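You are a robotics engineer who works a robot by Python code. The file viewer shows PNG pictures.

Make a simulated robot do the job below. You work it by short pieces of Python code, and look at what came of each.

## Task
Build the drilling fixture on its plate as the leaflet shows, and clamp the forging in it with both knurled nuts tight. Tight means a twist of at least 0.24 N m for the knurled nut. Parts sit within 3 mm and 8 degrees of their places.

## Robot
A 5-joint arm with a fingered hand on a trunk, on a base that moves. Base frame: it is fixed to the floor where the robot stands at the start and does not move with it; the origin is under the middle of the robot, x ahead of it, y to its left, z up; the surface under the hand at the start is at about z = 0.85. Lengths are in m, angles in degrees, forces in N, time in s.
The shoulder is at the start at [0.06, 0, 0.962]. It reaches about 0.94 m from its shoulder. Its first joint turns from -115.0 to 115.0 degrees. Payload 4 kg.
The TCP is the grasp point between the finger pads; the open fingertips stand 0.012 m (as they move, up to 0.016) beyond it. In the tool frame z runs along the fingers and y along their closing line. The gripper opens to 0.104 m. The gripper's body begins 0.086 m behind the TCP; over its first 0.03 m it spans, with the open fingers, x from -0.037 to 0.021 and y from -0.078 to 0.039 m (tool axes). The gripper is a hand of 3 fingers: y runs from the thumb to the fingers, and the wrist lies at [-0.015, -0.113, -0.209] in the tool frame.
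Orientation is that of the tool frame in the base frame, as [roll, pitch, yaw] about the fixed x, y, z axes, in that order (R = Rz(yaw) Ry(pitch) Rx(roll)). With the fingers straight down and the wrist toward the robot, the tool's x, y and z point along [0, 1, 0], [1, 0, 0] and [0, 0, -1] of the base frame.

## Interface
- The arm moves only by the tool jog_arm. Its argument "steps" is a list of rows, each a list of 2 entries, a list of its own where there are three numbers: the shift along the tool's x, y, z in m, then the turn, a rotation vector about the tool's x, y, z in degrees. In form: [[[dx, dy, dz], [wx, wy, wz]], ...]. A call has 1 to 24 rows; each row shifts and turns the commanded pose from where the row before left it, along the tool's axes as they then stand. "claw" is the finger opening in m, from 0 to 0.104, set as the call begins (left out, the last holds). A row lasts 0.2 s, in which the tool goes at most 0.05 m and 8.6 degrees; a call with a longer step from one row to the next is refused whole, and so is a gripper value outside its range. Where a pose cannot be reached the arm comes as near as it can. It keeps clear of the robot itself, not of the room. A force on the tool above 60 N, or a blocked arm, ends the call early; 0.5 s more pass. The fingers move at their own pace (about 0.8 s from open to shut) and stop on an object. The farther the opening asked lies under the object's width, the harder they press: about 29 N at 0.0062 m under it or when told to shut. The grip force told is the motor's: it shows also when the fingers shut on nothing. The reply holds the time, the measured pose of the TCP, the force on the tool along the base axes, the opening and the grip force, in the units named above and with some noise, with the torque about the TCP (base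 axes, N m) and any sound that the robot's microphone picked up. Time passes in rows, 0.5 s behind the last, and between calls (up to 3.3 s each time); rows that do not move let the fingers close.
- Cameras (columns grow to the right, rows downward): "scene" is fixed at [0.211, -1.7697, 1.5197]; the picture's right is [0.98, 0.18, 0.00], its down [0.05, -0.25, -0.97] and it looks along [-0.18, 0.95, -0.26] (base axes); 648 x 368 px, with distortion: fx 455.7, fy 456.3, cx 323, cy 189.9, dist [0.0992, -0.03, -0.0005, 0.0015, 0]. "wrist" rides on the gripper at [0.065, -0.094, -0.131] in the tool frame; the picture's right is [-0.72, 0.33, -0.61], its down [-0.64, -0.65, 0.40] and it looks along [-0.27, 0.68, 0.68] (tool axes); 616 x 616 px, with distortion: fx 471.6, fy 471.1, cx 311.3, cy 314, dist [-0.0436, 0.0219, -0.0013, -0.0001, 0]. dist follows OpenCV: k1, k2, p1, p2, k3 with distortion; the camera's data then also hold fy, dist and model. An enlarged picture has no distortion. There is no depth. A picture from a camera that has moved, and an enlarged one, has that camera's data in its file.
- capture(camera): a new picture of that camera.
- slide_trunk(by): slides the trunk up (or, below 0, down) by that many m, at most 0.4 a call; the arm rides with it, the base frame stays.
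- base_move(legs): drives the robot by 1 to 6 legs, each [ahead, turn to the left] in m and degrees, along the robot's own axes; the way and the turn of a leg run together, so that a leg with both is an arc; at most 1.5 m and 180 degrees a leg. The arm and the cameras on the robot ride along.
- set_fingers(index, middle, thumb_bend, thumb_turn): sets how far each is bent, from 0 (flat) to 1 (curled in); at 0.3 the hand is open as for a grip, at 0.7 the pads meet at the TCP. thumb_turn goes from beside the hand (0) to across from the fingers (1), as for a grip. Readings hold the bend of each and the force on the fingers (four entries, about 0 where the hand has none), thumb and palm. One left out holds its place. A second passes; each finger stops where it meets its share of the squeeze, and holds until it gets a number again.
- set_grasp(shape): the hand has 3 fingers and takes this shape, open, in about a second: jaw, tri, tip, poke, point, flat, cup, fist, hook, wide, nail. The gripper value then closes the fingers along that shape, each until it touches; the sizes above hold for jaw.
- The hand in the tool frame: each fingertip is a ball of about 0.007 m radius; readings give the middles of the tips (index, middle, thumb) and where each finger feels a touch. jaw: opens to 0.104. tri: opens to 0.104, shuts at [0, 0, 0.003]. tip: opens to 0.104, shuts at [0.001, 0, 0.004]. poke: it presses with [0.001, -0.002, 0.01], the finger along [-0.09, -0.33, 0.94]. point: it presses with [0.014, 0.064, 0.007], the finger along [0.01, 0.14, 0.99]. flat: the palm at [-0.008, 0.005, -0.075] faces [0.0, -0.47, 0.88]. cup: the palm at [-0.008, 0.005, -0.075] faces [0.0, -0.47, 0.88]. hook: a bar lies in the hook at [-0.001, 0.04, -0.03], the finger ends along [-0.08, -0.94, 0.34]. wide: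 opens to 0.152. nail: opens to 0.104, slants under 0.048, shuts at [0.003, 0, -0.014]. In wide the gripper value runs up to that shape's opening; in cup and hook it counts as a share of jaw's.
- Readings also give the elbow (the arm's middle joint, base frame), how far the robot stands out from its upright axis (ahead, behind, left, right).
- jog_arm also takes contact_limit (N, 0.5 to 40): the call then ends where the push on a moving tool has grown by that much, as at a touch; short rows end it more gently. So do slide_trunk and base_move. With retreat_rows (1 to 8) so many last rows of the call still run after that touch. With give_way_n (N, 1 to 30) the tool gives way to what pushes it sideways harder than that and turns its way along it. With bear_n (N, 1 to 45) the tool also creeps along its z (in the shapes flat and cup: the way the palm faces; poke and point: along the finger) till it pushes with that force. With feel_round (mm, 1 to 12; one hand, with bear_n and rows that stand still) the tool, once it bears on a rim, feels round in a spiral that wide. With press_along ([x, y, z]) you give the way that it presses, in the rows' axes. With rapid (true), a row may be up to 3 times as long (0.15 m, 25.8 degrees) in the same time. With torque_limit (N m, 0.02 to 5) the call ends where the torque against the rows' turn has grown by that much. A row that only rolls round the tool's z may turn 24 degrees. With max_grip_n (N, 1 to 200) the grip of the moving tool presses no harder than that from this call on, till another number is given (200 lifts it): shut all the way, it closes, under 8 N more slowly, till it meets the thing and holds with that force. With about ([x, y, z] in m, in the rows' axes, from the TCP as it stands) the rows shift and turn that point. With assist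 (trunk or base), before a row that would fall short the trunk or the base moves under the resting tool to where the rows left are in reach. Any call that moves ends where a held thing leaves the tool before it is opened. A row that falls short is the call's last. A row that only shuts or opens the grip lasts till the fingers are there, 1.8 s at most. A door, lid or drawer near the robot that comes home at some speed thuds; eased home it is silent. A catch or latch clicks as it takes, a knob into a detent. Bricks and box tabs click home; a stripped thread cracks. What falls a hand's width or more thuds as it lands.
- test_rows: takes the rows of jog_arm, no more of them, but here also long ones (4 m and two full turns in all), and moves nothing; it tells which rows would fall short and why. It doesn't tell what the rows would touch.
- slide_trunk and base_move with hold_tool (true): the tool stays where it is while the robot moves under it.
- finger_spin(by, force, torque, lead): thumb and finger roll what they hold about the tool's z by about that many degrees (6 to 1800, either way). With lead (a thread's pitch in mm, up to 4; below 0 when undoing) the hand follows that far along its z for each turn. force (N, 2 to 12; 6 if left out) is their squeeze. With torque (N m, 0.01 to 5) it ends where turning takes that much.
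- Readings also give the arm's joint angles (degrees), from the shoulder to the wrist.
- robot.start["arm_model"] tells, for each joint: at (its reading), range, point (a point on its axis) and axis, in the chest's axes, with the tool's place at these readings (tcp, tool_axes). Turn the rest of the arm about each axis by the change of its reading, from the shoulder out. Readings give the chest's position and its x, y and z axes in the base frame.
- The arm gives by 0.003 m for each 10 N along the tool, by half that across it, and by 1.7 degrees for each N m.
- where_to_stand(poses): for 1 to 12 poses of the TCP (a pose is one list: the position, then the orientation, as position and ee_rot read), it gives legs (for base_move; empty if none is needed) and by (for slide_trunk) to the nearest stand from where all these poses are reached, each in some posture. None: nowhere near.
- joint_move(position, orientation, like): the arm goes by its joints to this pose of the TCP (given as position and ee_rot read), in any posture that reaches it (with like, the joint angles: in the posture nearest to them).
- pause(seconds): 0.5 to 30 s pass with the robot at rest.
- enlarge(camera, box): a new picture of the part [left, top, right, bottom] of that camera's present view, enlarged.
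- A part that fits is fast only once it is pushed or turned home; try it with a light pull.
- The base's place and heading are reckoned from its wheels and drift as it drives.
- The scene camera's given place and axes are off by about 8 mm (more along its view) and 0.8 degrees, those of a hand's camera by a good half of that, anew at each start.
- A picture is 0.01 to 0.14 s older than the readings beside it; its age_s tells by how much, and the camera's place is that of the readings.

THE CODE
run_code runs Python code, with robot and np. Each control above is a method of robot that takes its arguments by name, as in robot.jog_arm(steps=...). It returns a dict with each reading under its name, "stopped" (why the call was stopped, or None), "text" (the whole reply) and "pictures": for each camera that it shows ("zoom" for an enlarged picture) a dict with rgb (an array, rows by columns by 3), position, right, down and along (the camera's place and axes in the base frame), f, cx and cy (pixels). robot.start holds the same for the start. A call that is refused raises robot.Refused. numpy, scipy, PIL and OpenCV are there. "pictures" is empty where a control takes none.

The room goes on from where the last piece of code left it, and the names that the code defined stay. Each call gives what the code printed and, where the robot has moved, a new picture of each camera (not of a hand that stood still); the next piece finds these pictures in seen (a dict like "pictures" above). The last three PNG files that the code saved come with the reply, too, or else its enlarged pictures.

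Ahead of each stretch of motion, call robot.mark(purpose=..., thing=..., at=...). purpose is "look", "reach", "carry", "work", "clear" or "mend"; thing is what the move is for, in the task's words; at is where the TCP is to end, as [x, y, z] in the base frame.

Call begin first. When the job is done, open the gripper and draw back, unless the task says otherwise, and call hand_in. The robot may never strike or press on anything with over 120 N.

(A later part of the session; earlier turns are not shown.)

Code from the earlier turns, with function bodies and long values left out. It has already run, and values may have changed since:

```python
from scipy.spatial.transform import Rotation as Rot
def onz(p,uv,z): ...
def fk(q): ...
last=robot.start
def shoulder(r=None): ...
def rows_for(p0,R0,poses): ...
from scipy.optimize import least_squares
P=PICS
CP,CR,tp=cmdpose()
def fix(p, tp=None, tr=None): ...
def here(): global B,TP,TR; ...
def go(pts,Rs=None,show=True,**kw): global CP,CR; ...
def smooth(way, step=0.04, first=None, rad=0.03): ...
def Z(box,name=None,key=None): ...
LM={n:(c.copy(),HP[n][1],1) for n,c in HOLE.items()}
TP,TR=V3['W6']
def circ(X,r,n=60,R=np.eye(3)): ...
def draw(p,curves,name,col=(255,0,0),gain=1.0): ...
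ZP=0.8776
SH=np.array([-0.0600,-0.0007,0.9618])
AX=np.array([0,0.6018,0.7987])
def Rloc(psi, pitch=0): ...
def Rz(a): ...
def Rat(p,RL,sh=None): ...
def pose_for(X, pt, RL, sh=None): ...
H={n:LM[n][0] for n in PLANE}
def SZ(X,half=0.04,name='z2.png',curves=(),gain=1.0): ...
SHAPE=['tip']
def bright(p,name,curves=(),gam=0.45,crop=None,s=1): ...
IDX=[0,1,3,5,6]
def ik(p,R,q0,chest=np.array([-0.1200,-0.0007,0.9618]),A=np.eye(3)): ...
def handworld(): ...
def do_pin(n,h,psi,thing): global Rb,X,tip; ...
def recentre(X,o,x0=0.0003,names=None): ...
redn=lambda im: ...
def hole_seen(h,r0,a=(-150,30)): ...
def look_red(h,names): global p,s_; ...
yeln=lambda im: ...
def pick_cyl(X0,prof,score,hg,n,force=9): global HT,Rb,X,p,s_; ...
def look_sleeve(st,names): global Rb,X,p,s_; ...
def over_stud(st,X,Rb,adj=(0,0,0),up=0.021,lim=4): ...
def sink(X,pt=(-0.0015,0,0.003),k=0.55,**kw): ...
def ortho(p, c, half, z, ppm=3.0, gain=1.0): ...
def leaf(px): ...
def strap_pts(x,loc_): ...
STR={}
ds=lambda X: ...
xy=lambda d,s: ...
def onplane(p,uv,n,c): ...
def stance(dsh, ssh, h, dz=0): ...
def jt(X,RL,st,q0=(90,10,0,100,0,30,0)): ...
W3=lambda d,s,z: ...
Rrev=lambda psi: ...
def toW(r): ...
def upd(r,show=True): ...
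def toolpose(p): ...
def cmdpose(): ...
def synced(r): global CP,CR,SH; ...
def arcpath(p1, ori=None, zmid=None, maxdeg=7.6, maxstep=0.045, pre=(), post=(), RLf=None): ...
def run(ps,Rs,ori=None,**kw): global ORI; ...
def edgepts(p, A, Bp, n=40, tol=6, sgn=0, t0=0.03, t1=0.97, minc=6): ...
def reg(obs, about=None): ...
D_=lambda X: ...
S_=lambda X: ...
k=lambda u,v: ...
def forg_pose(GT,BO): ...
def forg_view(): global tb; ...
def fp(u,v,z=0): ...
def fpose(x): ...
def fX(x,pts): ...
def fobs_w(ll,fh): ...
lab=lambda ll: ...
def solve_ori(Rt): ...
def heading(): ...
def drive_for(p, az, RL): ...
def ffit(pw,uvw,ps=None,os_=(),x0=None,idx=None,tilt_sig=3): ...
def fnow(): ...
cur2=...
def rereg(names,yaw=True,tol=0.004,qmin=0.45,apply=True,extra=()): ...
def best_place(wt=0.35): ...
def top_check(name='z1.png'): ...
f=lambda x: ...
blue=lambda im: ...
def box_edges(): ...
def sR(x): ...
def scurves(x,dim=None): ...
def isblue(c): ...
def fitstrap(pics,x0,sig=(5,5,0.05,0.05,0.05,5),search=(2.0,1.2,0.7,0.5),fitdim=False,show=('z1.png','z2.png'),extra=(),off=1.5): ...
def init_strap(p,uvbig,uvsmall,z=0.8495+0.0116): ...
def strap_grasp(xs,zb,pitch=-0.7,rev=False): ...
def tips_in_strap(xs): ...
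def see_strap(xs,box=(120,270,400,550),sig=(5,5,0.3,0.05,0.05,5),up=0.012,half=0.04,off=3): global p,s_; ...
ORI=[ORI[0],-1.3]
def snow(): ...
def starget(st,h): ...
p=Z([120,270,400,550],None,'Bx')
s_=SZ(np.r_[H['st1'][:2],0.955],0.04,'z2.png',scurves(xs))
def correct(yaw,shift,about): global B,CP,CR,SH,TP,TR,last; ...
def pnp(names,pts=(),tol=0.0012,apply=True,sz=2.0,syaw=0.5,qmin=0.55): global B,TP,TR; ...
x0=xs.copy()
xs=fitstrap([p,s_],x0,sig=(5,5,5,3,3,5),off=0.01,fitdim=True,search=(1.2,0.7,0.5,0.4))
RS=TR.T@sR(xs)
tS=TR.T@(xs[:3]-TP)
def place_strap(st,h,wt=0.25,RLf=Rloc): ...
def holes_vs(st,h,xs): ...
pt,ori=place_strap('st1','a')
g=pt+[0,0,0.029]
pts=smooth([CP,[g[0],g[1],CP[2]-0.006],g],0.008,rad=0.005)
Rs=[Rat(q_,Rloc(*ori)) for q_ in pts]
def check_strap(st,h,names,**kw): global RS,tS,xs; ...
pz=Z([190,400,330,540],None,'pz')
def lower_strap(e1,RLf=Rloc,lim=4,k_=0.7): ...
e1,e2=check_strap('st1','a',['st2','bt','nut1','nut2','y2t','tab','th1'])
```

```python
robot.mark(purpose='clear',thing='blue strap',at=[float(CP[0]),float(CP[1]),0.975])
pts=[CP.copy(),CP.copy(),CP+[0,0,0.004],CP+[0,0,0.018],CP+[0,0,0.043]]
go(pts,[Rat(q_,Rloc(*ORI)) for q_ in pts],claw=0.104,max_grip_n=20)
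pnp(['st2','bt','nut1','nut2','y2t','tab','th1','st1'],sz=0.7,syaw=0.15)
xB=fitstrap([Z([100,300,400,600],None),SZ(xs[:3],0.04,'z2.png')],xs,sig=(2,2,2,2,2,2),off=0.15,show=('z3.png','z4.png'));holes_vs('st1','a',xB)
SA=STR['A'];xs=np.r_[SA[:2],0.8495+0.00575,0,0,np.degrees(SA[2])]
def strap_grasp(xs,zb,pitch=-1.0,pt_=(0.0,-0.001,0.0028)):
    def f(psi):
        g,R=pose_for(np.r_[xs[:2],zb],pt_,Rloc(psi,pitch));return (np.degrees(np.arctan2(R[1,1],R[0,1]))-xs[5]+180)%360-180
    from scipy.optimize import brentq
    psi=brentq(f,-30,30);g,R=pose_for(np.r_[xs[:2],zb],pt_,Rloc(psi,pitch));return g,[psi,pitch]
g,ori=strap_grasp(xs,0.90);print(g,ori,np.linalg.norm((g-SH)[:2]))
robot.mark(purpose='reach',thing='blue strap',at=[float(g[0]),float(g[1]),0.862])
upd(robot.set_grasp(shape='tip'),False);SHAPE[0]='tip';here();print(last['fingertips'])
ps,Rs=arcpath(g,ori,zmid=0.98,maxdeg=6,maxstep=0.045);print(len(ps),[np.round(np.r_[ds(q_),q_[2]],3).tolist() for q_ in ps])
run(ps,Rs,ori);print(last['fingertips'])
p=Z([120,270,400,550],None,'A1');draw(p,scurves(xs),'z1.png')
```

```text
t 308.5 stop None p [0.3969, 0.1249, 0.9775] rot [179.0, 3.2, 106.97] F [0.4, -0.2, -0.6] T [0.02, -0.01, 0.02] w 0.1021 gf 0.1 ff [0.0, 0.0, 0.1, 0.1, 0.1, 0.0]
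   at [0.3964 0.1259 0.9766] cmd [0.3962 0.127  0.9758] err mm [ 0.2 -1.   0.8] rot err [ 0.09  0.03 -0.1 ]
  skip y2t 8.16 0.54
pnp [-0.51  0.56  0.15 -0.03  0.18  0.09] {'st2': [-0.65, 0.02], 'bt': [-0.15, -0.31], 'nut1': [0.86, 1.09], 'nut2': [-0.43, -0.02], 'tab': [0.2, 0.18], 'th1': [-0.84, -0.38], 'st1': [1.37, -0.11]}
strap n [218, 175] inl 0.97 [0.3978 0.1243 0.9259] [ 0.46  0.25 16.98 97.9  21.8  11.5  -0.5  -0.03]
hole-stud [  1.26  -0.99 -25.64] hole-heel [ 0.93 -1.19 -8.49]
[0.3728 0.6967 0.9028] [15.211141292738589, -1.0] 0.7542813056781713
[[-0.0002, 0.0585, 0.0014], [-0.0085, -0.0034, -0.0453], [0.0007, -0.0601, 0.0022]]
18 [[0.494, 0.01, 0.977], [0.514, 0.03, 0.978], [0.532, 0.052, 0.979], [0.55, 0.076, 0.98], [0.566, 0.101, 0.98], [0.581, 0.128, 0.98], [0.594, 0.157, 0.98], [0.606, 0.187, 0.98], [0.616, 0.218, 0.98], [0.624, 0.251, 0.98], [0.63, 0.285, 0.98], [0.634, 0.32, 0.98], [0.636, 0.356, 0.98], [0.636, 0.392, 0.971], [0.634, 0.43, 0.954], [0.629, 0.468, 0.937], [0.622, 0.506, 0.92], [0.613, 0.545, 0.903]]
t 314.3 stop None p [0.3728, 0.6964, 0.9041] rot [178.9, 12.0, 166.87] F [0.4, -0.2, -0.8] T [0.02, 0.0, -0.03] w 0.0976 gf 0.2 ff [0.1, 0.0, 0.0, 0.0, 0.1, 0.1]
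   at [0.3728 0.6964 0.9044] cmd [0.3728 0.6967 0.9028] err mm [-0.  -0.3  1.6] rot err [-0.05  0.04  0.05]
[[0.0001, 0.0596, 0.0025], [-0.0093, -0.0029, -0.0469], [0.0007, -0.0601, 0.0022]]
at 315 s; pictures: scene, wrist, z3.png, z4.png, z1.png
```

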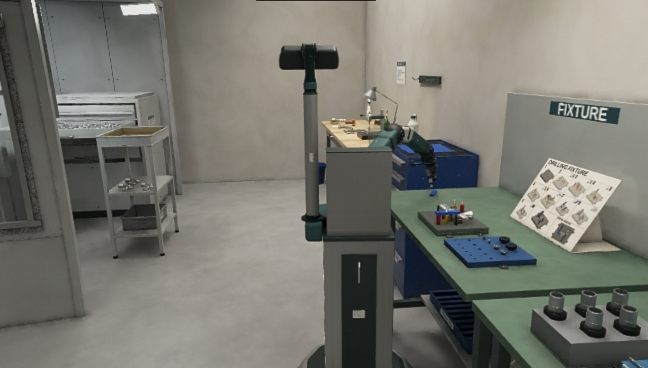

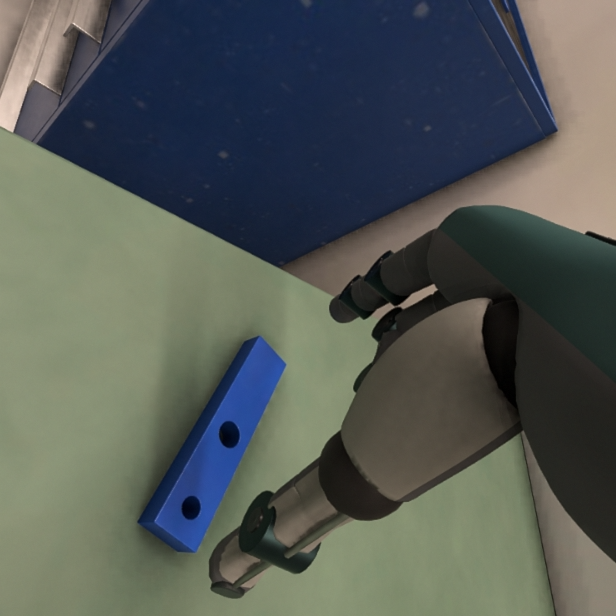

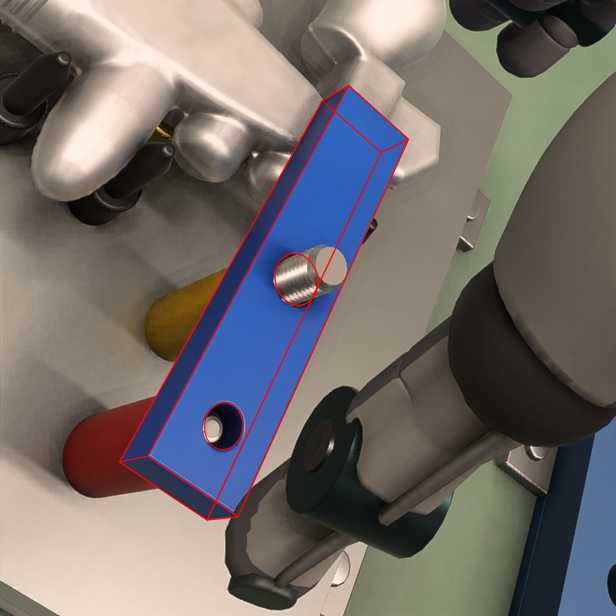

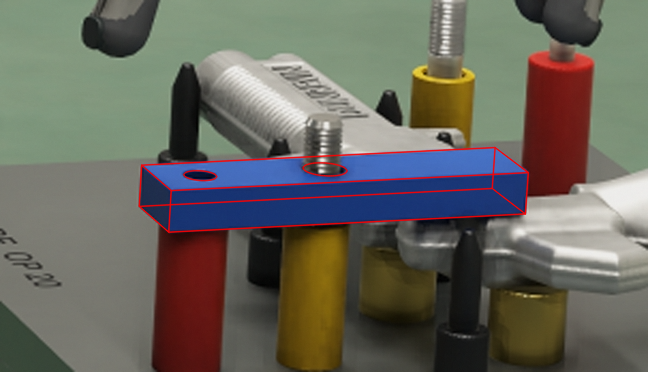

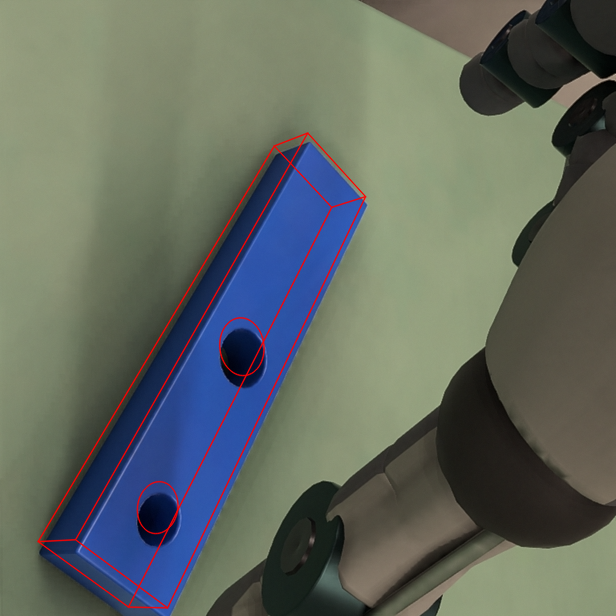

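```python
xs=fitstrap([p],init_strap(p,(244,358),(159,520),z=0.8495+0.0115),sig=(5,5,0.3,0.05,0.05,5));tips_in_strap(xs)
g,ori=strap_grasp(xs,0.874,pitch=-1.2,pt_=(0.0003,-0.0006,0.0028));g=g-(TP-CP)*0.5;print(g,ori)
pts=smooth([CP,[g[0],g[1],0.892],g],0.012,rad=0.006);Rs=[Rat(q_,Rloc(*ori)) for q_ in pts]
run(pts,Rs,ori,contact_limit=4)
xs=see_strap(xs,sig=(5,5,0.3,0.05,0.05,5));tips_in_strap(xs)
```

```text
hole distance 0.034253427236815216
strap n [231] inl 1.0 [0.374  0.6938 0.8554] [ 0.01 -0.02 76.83 97.9  21.8  11.5   0.    0.  ]
tips in strap frame [[61.9, 1.6, 47.6], [-1.5, 2.5, 96.7], [-57.8, 1.9, 45.6]]
[0.3739 0.6946 0.876 ] [15.187138344437628, -1.2]
t 318.7 stop None p [0.3742, 0.6928, 0.8772] rot [179.0, 12.1, 166.57] F [-0.2, -0.7, 0.1] T [0.0, 0.04, 0.03] w 0.0976 gf 0.0 ff [0.1, 0.1, 0.1, 0.0, 0.0, 0.0]
   at [0.3744 0.6936 0.8768] cmd [0.3739 0.6946 0.876 ] err mm [ 0.5 -0.9  0.8] rot err [ 0.17 -0.01 -0.01]
strap n [220, 134] inl 0.98 [0.3733 0.6936 0.8559] [ 0.02 -0.01 76.72 97.9  21.8  11.5  -0.53 -0.52]
tips in strap frame [[59.9, -1.4, 19.5], [-3.5, -0.3, 68.7], [-59.8, -0.9, 17.5]]
at 320 s; pictures: scene, wrist, z1.png, z2.png
```

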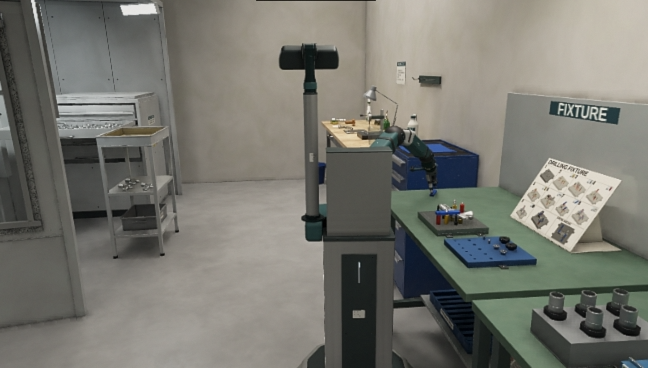

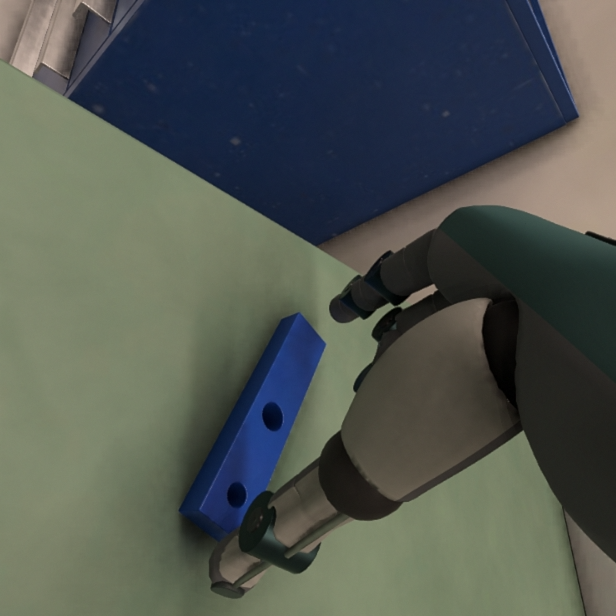

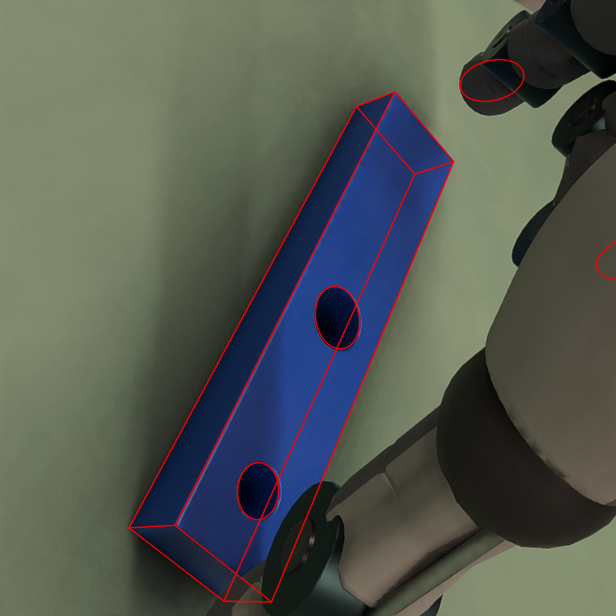

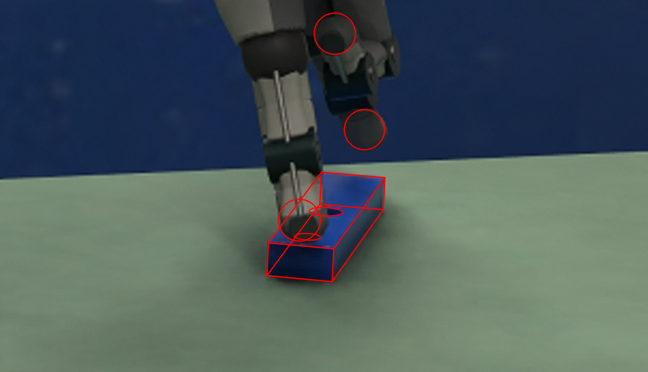

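```python
R_=sR(xs);ea=R_[:,0];ORI=[ORI[0],-0.6]
pts=[CP+R_[:,1]*0.0005-[0,0,z] for z in (0.008,0.0135,0.0175)]
r=go(pts,[Rat(q_,Rloc(*ORI)) for q_ in pts],contact_limit=2.5);print(r.get('touch'))
xs=see_strap(xs,sig=(5,5,0.3,0.05,0.05,5));tips_in_strap(xs)
```

```text
t 323.4 stop None p [0.3743, 0.6947, 0.8592] rot [179.4, 11.9, 166.77] F [0.1, -0.4, 1.7] T [-0.07, 0.0, 0.0] w 0.0923 gf 0.0 ff [0.0, 0.1, 0.0, 0.1, 1.3, 0.0]
   at [0.374  0.6947 0.8589] cmd [0.3734 0.6947 0.8585] err mm [0.6 0.  0.4] rot err [ 0.01 -0.01 -0.06]
[None, None, [0.0007, -0.0599, 0.0083]]
strap n [191, 108] inl 0.96 [0.3733 0.6939 0.8557] [ 0.04  0.01 76.78 97.9  21.8  11.5  -0.53 -0.42]
tips in strap frame [[60.6, -0.8, 1.3], [-2.5, 0.2, 51.0], [-59.6, -1.0, 1.5]]
at 324 s; pictures: scene, wrist, z1.png, z2.png
```

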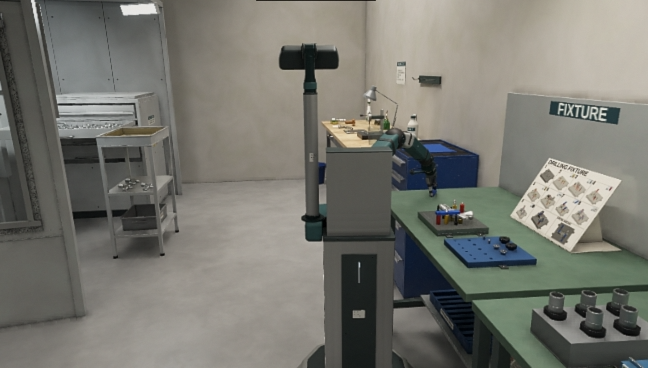

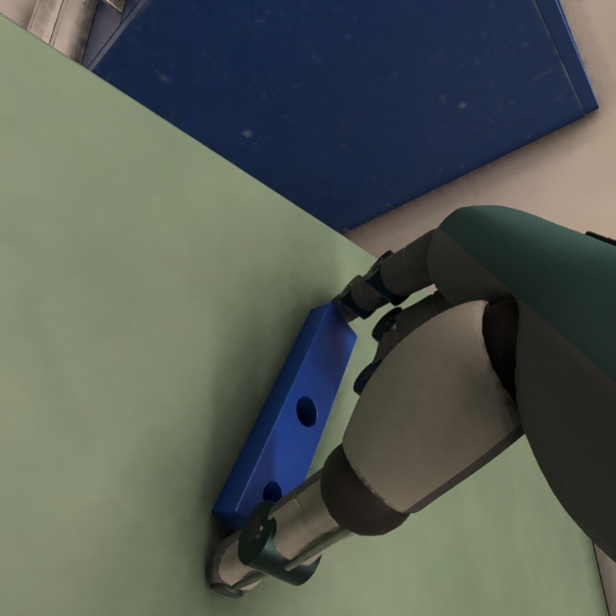

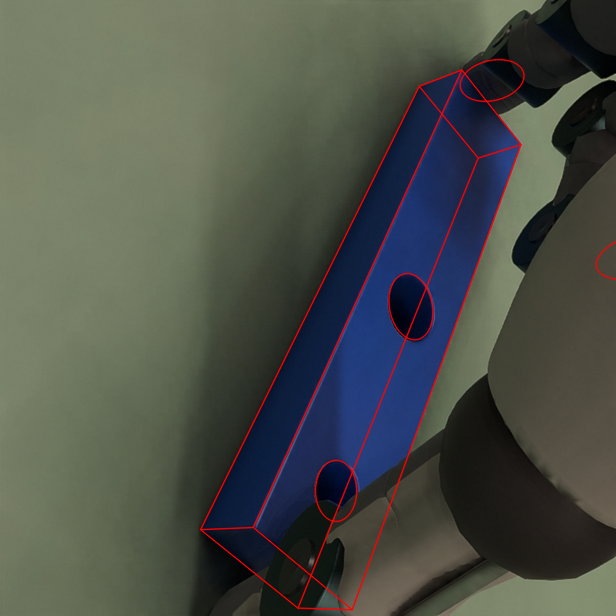

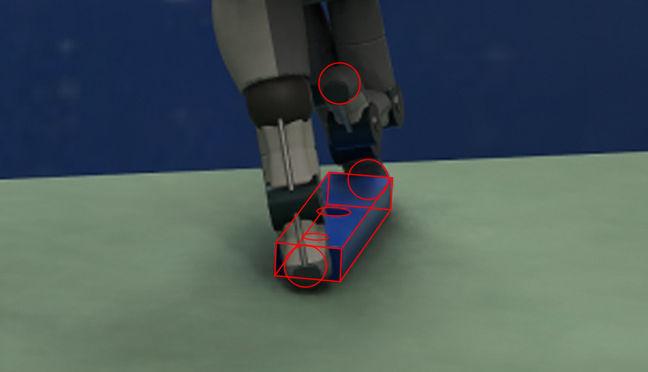

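```python
q_=CP+[0,0,0.0004];Rq=Rat(q_,Rloc(*ORI))
r=go([q_]*4,[Rq]*4,claw=0.0,max_grip_n=13);print(r['fingertips'],r.get('touch'))
xs=see_strap(xs,sig=(5,5,1,2,2,5),off=0.6);tips_in_strap(xs)
if r['finger forces'][0]>5 and r['grip_width']>0.085:
    robot.mark(purpose='carry',thing='blue strap',at=[float(H['st2'][0]),float(H['st2'][1]),0.933])
    pts=[CP+[0,0,z] for z in (0.003,0.008,0.016)];z0=TP[2]
    r=go(pts,[Rat(q_,Rloc(*ORI)) for q_ in pts]);print(r['fingertips'],r.get('touch'))
    xs[2]+=TP[2]-z0
    xs=see_strap(xs,sig=(5,5,5,3,3,5),off=0.6);tips_in_strap(xs)
```

```text
t 327.8 stop None p [0.3739, 0.6932, 0.8607] rot [179.8, 12.0, 166.77] F [0.9, -2.3, 3.3] T [-0.23, 0.06, 0.0] w 0.088 gf 13.1 ff [15.6, 0.0, 0.0, 0.0, 18.3, 0.0]
   at [0.3733 0.6933 0.8597] cmd [0.3734 0.6947 0.8589] err mm [-0.1 -1.4  0.8] rot err [ 0.33  0.06 -0.11]
[[-0.0001, 0.0538, 0.0033], [-0.01, -0.0028, -0.0571], [-0.0001, -0.0538, 0.0021]] [[0.0013, 0.0483, -0.0013], None, [0.0006, -0.05, -0.001]]
strap n [184, 101] inl 0.96 [0.3732 0.6939 0.8551] [ 0.27  0.13 77.2  97.9  21.8  11.5  -0.45  0.3 ]
tips in strap frame [[53.2, -1.3, 1.7], [-3.8, 2.0, 62.5], [-54.4, -0.5, 2.2]]
t 328.9 stop None p [0.372, 0.6959, 0.8752] rot [179.3, 11.8, 166.77] F [-0.4, 0.1, -1.5] T [-0.02, 0.0, 0.01] w 0.0879 gf 12.9 ff [16.2, 0.1, 0.0, 0.0, 16.3, 0.1]
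   at [0.3728 0.6947 0.8754] cmd [0.3734 0.6947 0.8749] err mm [-0.6 -0.   0.4] rot err [-0.01  0.05 -0.02]
[[-0.0001, 0.0538, 0.0033], [-0.0093, -0.002, -0.0584], [0.0023, -0.0541, 0.0019]] [[0.0013, 0.0493, -0.0022], None, [0.0002, -0.0485, -0.0006]]
strap n [187, 77] inl 0.95 [0.3721 0.6958 0.8701] [ 0.1  -0.73 76.73 97.9  21.8  11.5  -0.72 -0.44]
tips in strap frame [[52.9, -1.5, 1.9], [-2.7, 2.1, 64.3], [-55.0, 0.8, 3.0]]
at 329 s; pictures: scene, wrist, z1.png, z2.png
```

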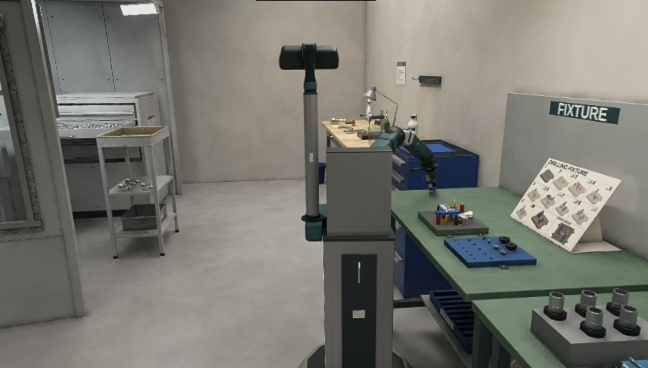

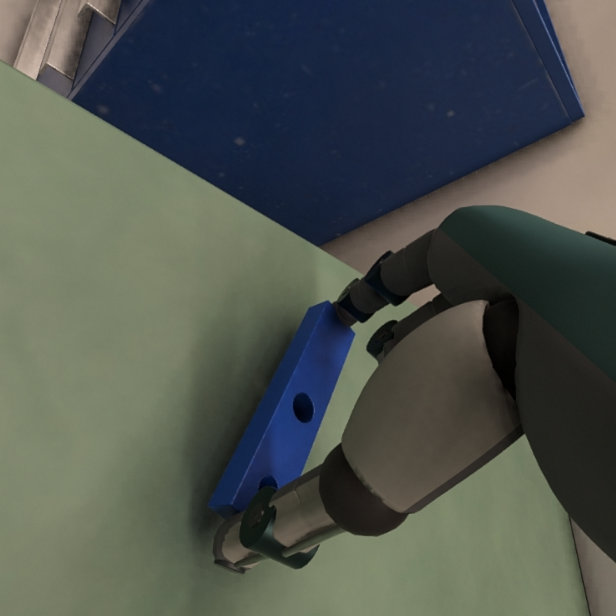

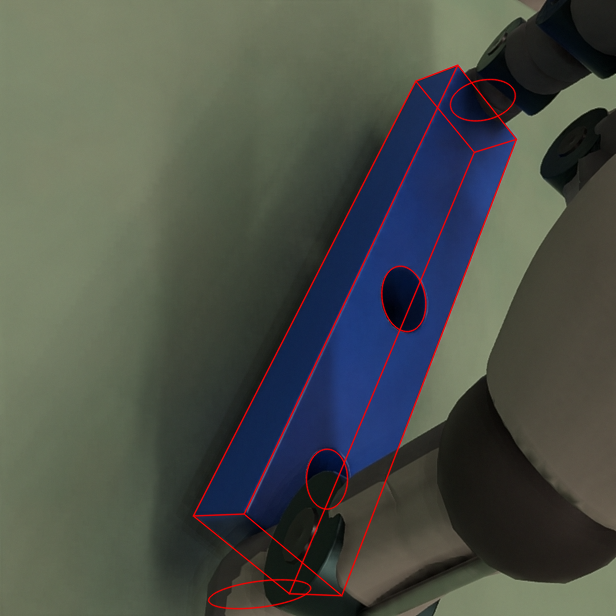

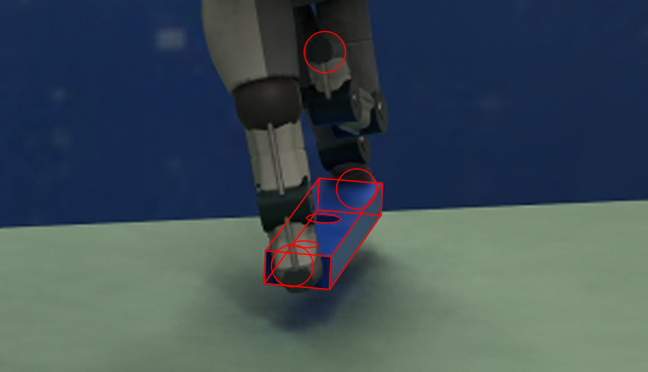

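```python
RS=TR.T@sR(xs);tS=TR.T@(xs[:3]-TP)
RLj=lambda th,ph:Rot.from_rotvec([0,np.radians(th),0]).as_matrix()@Rloc(0,0)@Rot.from_rotvec(AX/np.linalg.norm(AX)*np.radians(ph)).as_matrix()
def toj(RL,x0): return least_squares(lambda x:Rot.from_matrix(RL.T@RLj(*x)).as_rotvec(),x0)
Rrev=lambda psi,pitch:Rz(np.pi)@Rloc(psi,pitch)
cS,RSt=starget('st2','b');Rt=RSt@RS.T;pt=cS-Rt@tS;az,ps_,pi_=solve_ori(Rz(np.pi)@Rt);print(pt,az-16.5,ps_,pi_)
j0=toj(Rloc(*ORI),[0,-20]);j1=toj(Rrev(ps_,pi_),[70,160]);print(j0.x,j0.cost,j1.x,j1.cost)
t,sh1=drive_for(pt,np.radians(az),Rrev(ps_,pi_));print(t,ds(sh1),np.linalg.norm((pt-sh1)[:2]))
A_=np.array(last['chest axes']).T;ch=np.array(last['chest position'])
for z in (0.931,0.975): print(jt(np.r_[pt[:2],z],Rrev(ps_,pi_),(sh1,ch+sh1-SH,A_),(90,20,0,70,0,100,160)))
pe=W3(0.465,0.285,0.965);print('end r',np.linalg.norm((pe-SH)[:2]))
def flip_path(n):
    out=[];p0=CP.copy()
    for t in np.arange(1,n+1)/n:
        u=np.interp(t,[0,0.5,0.8,1],[0,0.75,0.97,1]);p_=p0+(pe-p0)*u;p_[2]=np.interp(t,[0,0.15,0.4,1],[p0[2],0.915,0.935,pe[2]])
        th=np.interp(t,[0,0.03,0.25,0.75,0.97,1],[0,0.02,0.36,0.64,0.98,1]);ph=np.interp(t,[0,0.12,0.88,1],[0,0.04,0.96,1])
        out.append((p_,Rat(p_,RLj(j0.x[0]+(j1.x[0]-j0.x[0])*th,j0.x[1]+(j1.x[1]-j0.x[1])*ph))))
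    return out
for n in range(20,48):
    FP=flip_path(n);rows=rows_for(CP,CR,FP)
    if max(np.linalg.norm(r[1]) for r in rows)<8.5: break
print(n)
q=np.array(last['joint angles'])
for p_,R_ in FP:
    qq=ik(p_,R_,q,ch,A_);q=np.zeros(7);q[IDX]=qq;a,Ra=fk(q);Rs_=R_@RS
    print(np.round(np.r_[ds(p_),p_[2]],3),np.round(qq,0),round(np.linalg.norm(ch+A_@a-p_)*1000,1),'strap pitch/roll',np.round(np.degrees(np.arcsin(Rs_[2,:2])),0))
```

```text
[0.4378 0.2657 0.9319] -15.398431005224682 15.483283183656278 0.12678016696392314
[ -2.2004 -19.1471] 4.4149309821528596e-26 [ 75.5063 160.4729] 5.28440166665739e-26
0.23205178276685104 [0.1094 0.2378] 0.46049279193255305
(array([ 99.1,  41.6,  79.4,  97.4, 160.5]), 0.0, -179.9)
(array([ 99.1,  38.6,  77.2, 102.8, 160.5]), 0.0, -179.9)
end r 0.4714531316873127
32
[0.606 0.531 0.883] [ 39.  54.  64.  24. -17.] 0.0 strap pitch/roll [-1.  2.]
[0.599 0.519 0.892] [ 39.  53.  64.  29. -15.] 0.0 strap pitch/roll [-4.  3.]
[0.592 0.507 0.9  ] [ 40.  52.  63.  35. -13.] 0.0 strap pitch/roll [-8.  5.]
[0.585 0.495 0.908] [ 40.  51.  62.  40. -11.] 0.0 strap pitch/roll [-11.   7.]
[0.578 0.482 0.916] [41. 51. 61. 45. -4.] 0.0 strap pitch/roll [-14.  10.]
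[0.571 0.47  0.918] [42. 51. 61. 50.  3.] 0.0 strap pitch/roll [-18.  12.]
[0.564 0.458 0.921] [42. 50. 61. 54. 10.] 0.0 strap pitch/roll [-22.  13.]
[0.557 0.446 0.923] [43. 50. 61. 58. 16.] 0.0 strap pitch/roll [-26.  14.]
[0.551 0.434 0.926] [44. 48. 65. 58. 23.] 0.0 strap pitch/roll [-28.  14.]
[0.544 0.422 0.928] [44. 45. 69. 58. 30.] 0.0 strap pitch/roll [-29.  15.]
[0.537 0.41  0.931] [45. 43. 72. 58. 37.] 0.0 strap pitch/roll [-31.  14.]
[0.53  0.398 0.933] [46. 41. 76. 58. 44.] 0.0 strap pitch/roll [-33.  14.]
[0.523 0.386 0.935] [47. 38. 79. 58. 50.] 0.0 strap pitch/roll [-34.  13.]
[0.516 0.374 0.937] [47. 36. 83. 58. 57.] 0.0 strap pitch/roll [-35.  12.]
[0.509 0.362 0.938] [48. 34. 86. 58. 64.] 0.0 strap pitch/roll [-36.  11.]
[0.502 0.349 0.94 ] [48. 32. 89. 58. 71.] 0.0 strap pitch/roll [-37.  10.]
[0.499 0.344 0.942] [49. 31. 90. 59. 78.] 0.0 strap pitch/roll [-37.   8.]
[0.495 0.338 0.943] [49. 30. 92. 60. 84.] 0.0 strap pitch/roll [-37.   7.]
[0.492 0.332 0.945] [49. 30. 93. 61. 91.] 0.0 strap pitch/roll [-37.   6.]
[0.488 0.326 0.946] [49. 29. 94. 63. 98.] 0.0 strap pitch/roll [-36.   5.]
[0.485 0.32  0.948] [ 49.  28.  95.  64. 105.] 0.0 strap pitch/roll [-35.   3.]
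[0.482 0.314 0.949] [ 49.  27.  96.  65. 112.] 0.0 strap pitch/roll [-34.   3.]
[0.478 0.308 0.951] [ 49.  26.  96.  66. 118.] 0.0 strap pitch/roll [-32.   2.]
[0.475 0.302 0.952] [ 49.  26.  97.  68. 125.] 0.0 strap pitch/roll [-30.   2.]
[0.471 0.296 0.954] [ 49.  27.  95.  72. 132.] 0.0 strap pitch/roll [-27.   0.]
[0.469 0.292 0.956] [ 49.  28.  93.  77. 139.] 0.0 strap pitch/roll [-23.  -1.]
[0.468 0.291 0.957] [ 48.  31.  90.  82. 146.] 0.0 strap pitch/roll [-18.  -1.]
[0.468 0.29  0.959] [ 48.  33.  86.  87. 152.] 0.0 strap pitch/roll [-14.   0.]
[0.467 0.289 0.96 ] [ 47.  35.  83.  91. 155.] 0.0 strap pitch/roll [-10.  -0.]
[0.466 0.287 0.962] [ 47.  38.  79.  96. 157.] 0.0 strap pitch/roll [-6. -1.]
[0.466 0.286 0.963] [ 47.  40.  76. 101. 159.] 0.0 strap pitch/roll [-2. -1.]
[0.465 0.285 0.965] [ 47.  41.  74. 103. 161.] 0.0 strap pitch/roll [0. 0.]
at 329 s; pictures: none, as the robot has not moved
```

```python
run([a for a,b in FP[:16]],[b for a,b in FP[:16]]);print(last['fingertips'],last.get('touch'))
assert last['finger forces'][0]>5 and last['grip_width']>0.08
run([a for a,b in FP[16:]],[b for a,b in FP[16:]],[ps_,pi_]);print(last['fingertips'],last.get('touch'),last['joint angles'])
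x0=snow();print(x0)
xs=see_strap(x0,sig=(5,5,5,5,3,5),off=0.8);tips_in_strap(xs)
```

```text
t 332.8 stop None p [0.3208, 0.4778, 0.94] rot [-143.0, -0.5, 71.07] F [0.5, 0.5, -2.3] T [0.0, 0.03, 0.0] w 0.0894 gf 13.1 ff [16.6, 0.0, 0.1, 0.0, 15.8, 0.0]
   at [0.3211 0.4776 0.9392] cmd [0.322  0.4777 0.94  ] err mm [-0.9 -0.1 -0.8] rot err [ 0.04  0.04 -0.04]
[[0.0004, 0.0533, 0.0044], [-0.0093, -0.002, -0.0584], [0.0023, -0.0541, 0.0019]] [[0.0009, 0.0493, -0.0002], None, [0.0006, -0.0487, -0.0001]]
t 336.5 stop None p [0.3062, 0.405, 0.9655] rot [180.0, 12.1, -21.63] F [-1.0, 0.7, -2.4] T [-0.03, -0.03, 0.0] w 0.0894 gf 13.0 ff [15.7, 0.1, 0.0, 0.0, 16.1, 0.1]
   at [0.3062 0.405  0.9654] cmd [0.3049 0.4054 0.965 ] err mm [ 1.3 -0.4  0.4] rot err [-0.05  0.02  0.07]
[[0.0004, 0.0533, 0.0044], [-0.0093, -0.002, -0.0584], [-0.0003, -0.0538, 0.0019]] [[0.0012, 0.0491, 0.0008], None, [0.0006, -0.0488, -0.0003]] [47.3, 41.4, 0.0, 74.0, 0.0, 103.1, 160.6]
[   0.3067    0.4038    0.9602    0.0205   -0.0623 -111.8447]
strap n [184, 93] inl 0.95 [0.306  0.4043 0.9586] [  -1.35    0.85 -111.47   97.9    21.8    11.5    -0.14    0.46]
tips in strap frame [[52.6, -0.8, 3.2], [-3.6, 1.4, 65.9], [-54.5, -0.7, 4.3]]
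at 336 s; pictures: scene, wrist, z1.png, z2.png
```

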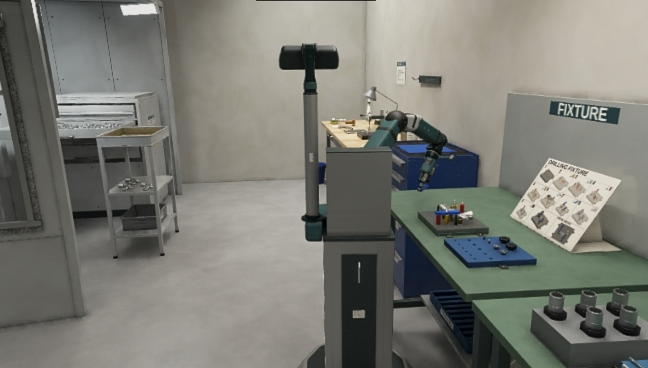

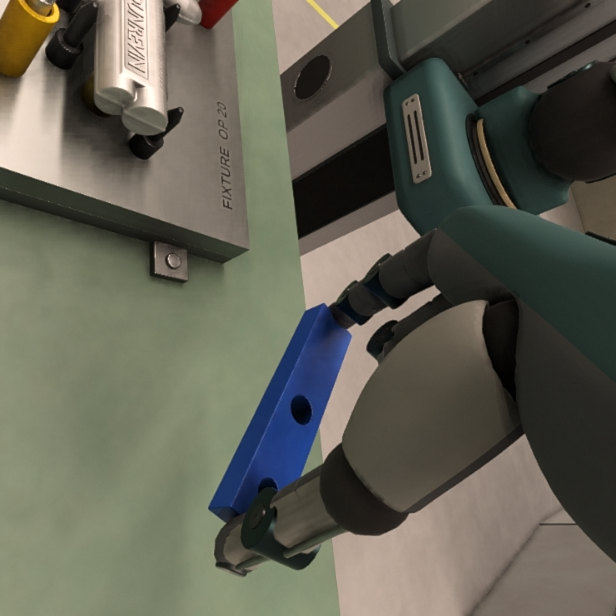

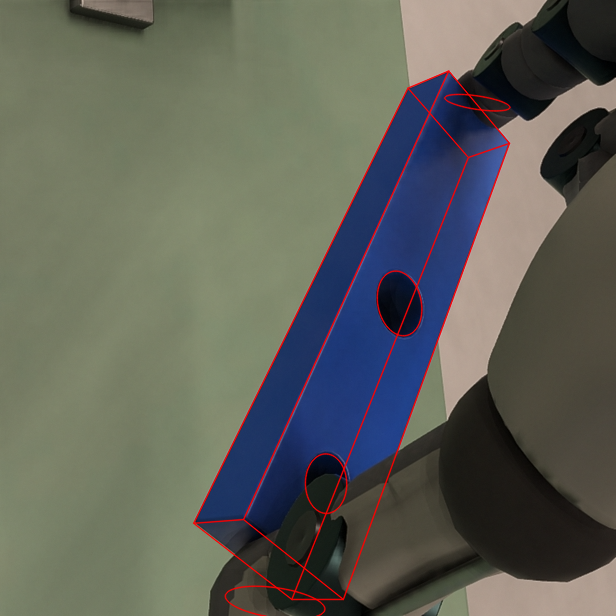

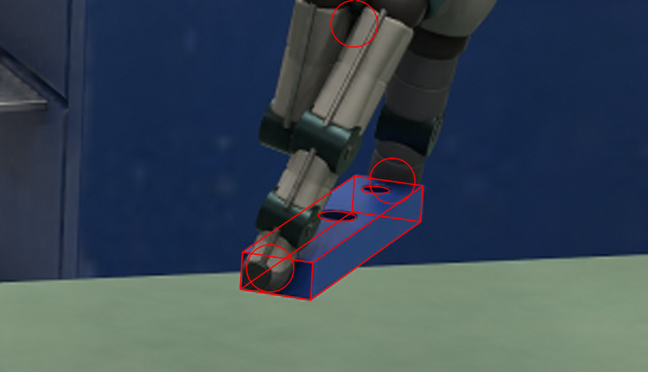

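```python
RS=TR.T@sR(xs);tS=TR.T@(xs[:3]-TP)
Rt=RSt@RS.T;pt=cS-Rt@tS;az,ps_,pi_=solve_ori(Rz(np.pi)@Rt);print(pt,az-16.5,ps_,pi_)
az=0.5*(az+16.5-15.4)
t,sh1=drive_for(pt,np.radians(az),Rrev(ps_,pi_));print(t,ds(sh1))
o0=list(ORI)
r=robot.base_move(legs=[[float(t),0]]);upd(r);here();CP,CR,_=cmdpose();SH=shoulder();print(ds(SH),last['fingertips'],last.get('touch'))
assert last['finger forces'][0]>5
pt,ori=place_strap('st2','b',RLf=Rrev)
g=pt+[0,0,0.042]
ps,Rs=arcpath(g,RLf=lambda t:Rrev(*(np.array(o0)*(1-t)+np.array(ori)*t)),zmid=0.978,maxdeg=6,maxstep=0.045);print(len(ps))
run(ps,Rs,ori);print(last['fingertips'],last.get('touch'))
draw(B,cur2+[circ(LM[n][0],LM[n][1]) for n in ('st1','st2','at','bt')],'z3.png',col=(0,0,255))
x0=snow();print(x0)
p=Z([120,270,400,550],None,'Bx');xs=fitstrap([p],x0,sig=(2,2,1,2,2,2));tips_in_strap(xs)
s_=SZ(np.r_[H['st2'][:2],0.955],0.04,'z2.png',scurves(xs))
```

```text
[0.4379 0.265  0.9334] -13.834094141546142 13.537274748351521 -0.777740376857372
0.22667569498483436 [0.1088 0.2325]
t 338.4 stop None p [0.2653, 0.6295, 0.9637] rot [180.0, 12.1, -21.63] F [0.9, 0.6, -1.8] T [-0.05, -0.04, 0.0] w 0.0893 gf 12.9 ff [15.7, 0.0, 0.0, 0.0, 15.9, 0.1]
[0.1091 0.232 ] [[0.0004, 0.0533, 0.0044], [-0.0093, -0.002, -0.0584], [0.0007, -0.0545, 0.0021]] [[0.0012, 0.0486, 0.0006], None, [0.0008, -0.0495, -0.0001]]
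ori [14.3369 -0.6155] roll,pitch,yaw err [-0.6208  0.1647 -0.0371] [0.4379 0.2649 0.9334]
10
t 341.4 stop None p [0.4368, 0.2647, 0.975] rot [179.4, 11.1, -74.03] F [-0.3, -0.8, -2.0] T [0.02, 0.02, 0.01] w 0.0893 gf 12.8 ff [15.0, 0.0, 0.0, 0.0, 15.5, 0.1]
   at [0.4372 0.2644 0.9745] cmd [0.4379 0.2649 0.9754] err mm [-0.7 -0.5 -0.9] rot err [0.04 0.17 0.1 ]
[[0.0009, 0.0531, 0.0048], [-0.0093, -0.002, -0.0584], [0.0007, -0.0545, 0.0021]] [[0.0009, 0.0487, 0.0004], None, [0.0016, -0.0481, -0.0002]]
[   0.4366    0.264     0.9677   -0.4517    0.1846 -163.7263]
strap n [191] inl 0.96 [0.4369 0.2635 0.9676] [  -1.11    0.49 -163.93   97.9    21.8    11.5     0.      0.  ]
tips in strap frame [[52.5, -0.8, 3.1], [-3.8, 0.1, 66.0], [-55.1, -0.5, 3.7]]
at 341 s; pictures: scene, wrist, z3.png, z1.png, z2.png
```

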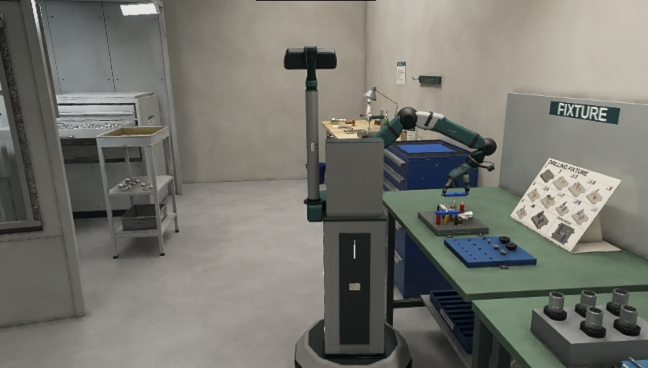

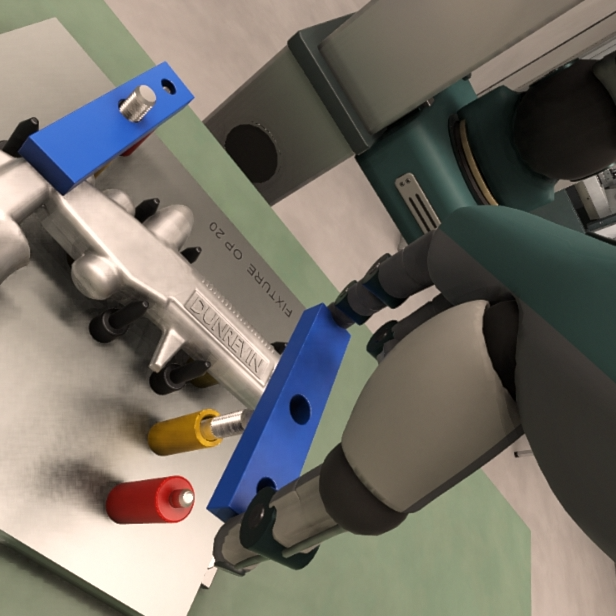

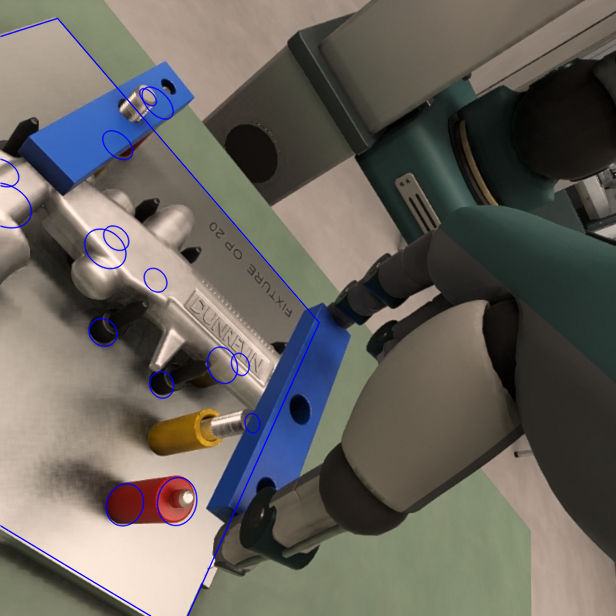

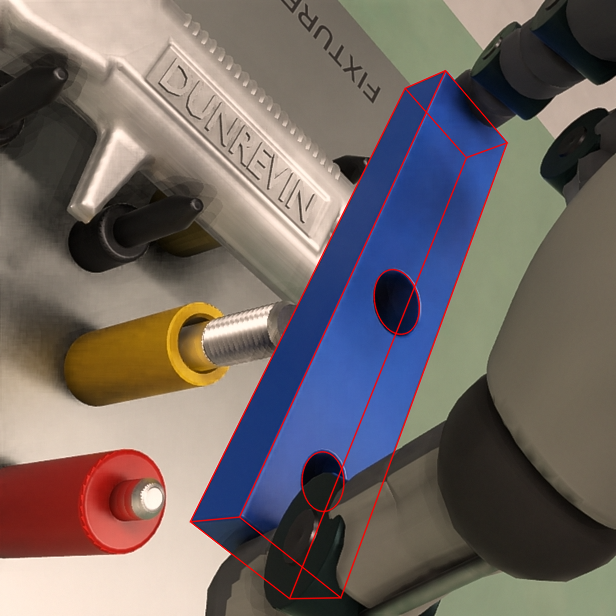

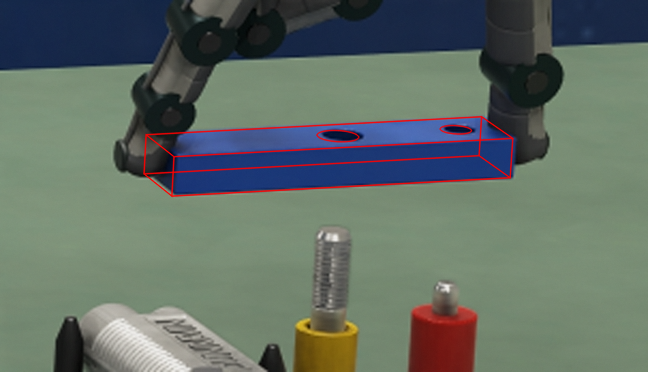

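```python
pb_=P['Bx'];LM['bt']=(np.r_[H['b'][:2]+[-0.0004,0.0],ZP+0.0427],0.0088,0)
pnp(['st1','bt','y2t'],pts=[('f',H['f']+[0,0,0.0402],pb_,(60,73),0.4),('g',H['g']+[0,0,0.0402],pb_,(196,205),0.3)],apply='base',sz=1.0,syaw=0.3,tol=0.002)
xs=see_strap(snow(),sig=(2,2,2,2,2,2),off=0.15,up=-0.008)
RS=TR.T@sR(xs);tS=TR.T@(xs[:3]-TP);holes_vs('st2','b',xs)
print('heel tip seen',(onz(fix(pb_),(151,497),ZP+0.051)-H['b'])[:2]*1000)
bright(fix(pb_),'z3.png',[circ(np.r_[H['st2'][:2],z],0.005) for z in (0.9216,0.9446)]+[circ(LM['bt'][0],0.009)],gam=0.7)
pt,ori=place_strap('st2','b',RLf=Rrev)
g=pt+[0,0,0.029]-(TP-CP)*0.5
pts=[CP+(g-CP)*[1,1,t] for t in (0.5,1.0)]
run(pts,[Rat(q_,Rrev(*ori)) for q_ in pts],ori,contact_limit=4)
e1,e2=check_strap('st2','b',['st1','bt','y2t'])
pz=Z([170,380,310,520],None,'pz');bright(pz,'z3.png',[circ(np.r_[H['st2'][:2],z],0.005) for z in (0.9216,0.93)]+[circ(LM['bt'][0],0.009)],gam=0.7)
```

```text
pnp [-0.41  1.09 -0.99  0.   -0.01  0.17] {'st1': [0.01, -0.01], 'bt': [0.56, -0.53], 'y2t': [-0.18, -0.74], 'f': [-0.24, 0.48], 'g': [-0.06, 0.47]}
strap n [190, 162] inl 0.96 [0.4363 0.2647 0.9664] [  -1.52    0.19 -163.62   97.9    21.8    11.5     1.59    1.05]
hole-stud [-0.99  0.37 14.78] hole-heel [-0.33  0.54 31.89]
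heel tip seen [ 0.263  -0.2005]
ori [14.25   -0.3584] roll,pitch,yaw err [-1.5516  0.4211 -0.092 ] [0.4378 0.2652 0.9338]
t 342.2 stop None p [0.4381, 0.2662, 0.9633] rot [179.3, 11.1, -73.86] F [0.1, -0.3, -2.1] T [-0.03, 0.03, 0.0] w 0.0893 gf 13.2 ff [15.2, 0.0, 0.1, 0.0, 15.5, 0.1]
   at [0.4374 0.2657 0.9635] cmd [0.4381 0.2655 0.9632] err mm [-0.7  0.2  0.3] rot err [-0.33 -0.01  0.03]
pnp [ 0.45  0.11  0.37  0.01 -0.    0.07] {'st1': [-0.01, -0.01], 'bt': [0.4, -0.82], 'y2t': [0.03, 0.84]}
strap n [189, 161] inl 0.96 [0.4374 0.2651 0.9567] [  -1.52    0.18 -163.59   97.9    21.8    11.5     1.25    0.55]
hole-stud [0.09 0.73 5.12] hole-heel [ 0.75  0.92 22.23]
at 342 s; pictures: scene, wrist, z1.png, z2.png, z3.png
```

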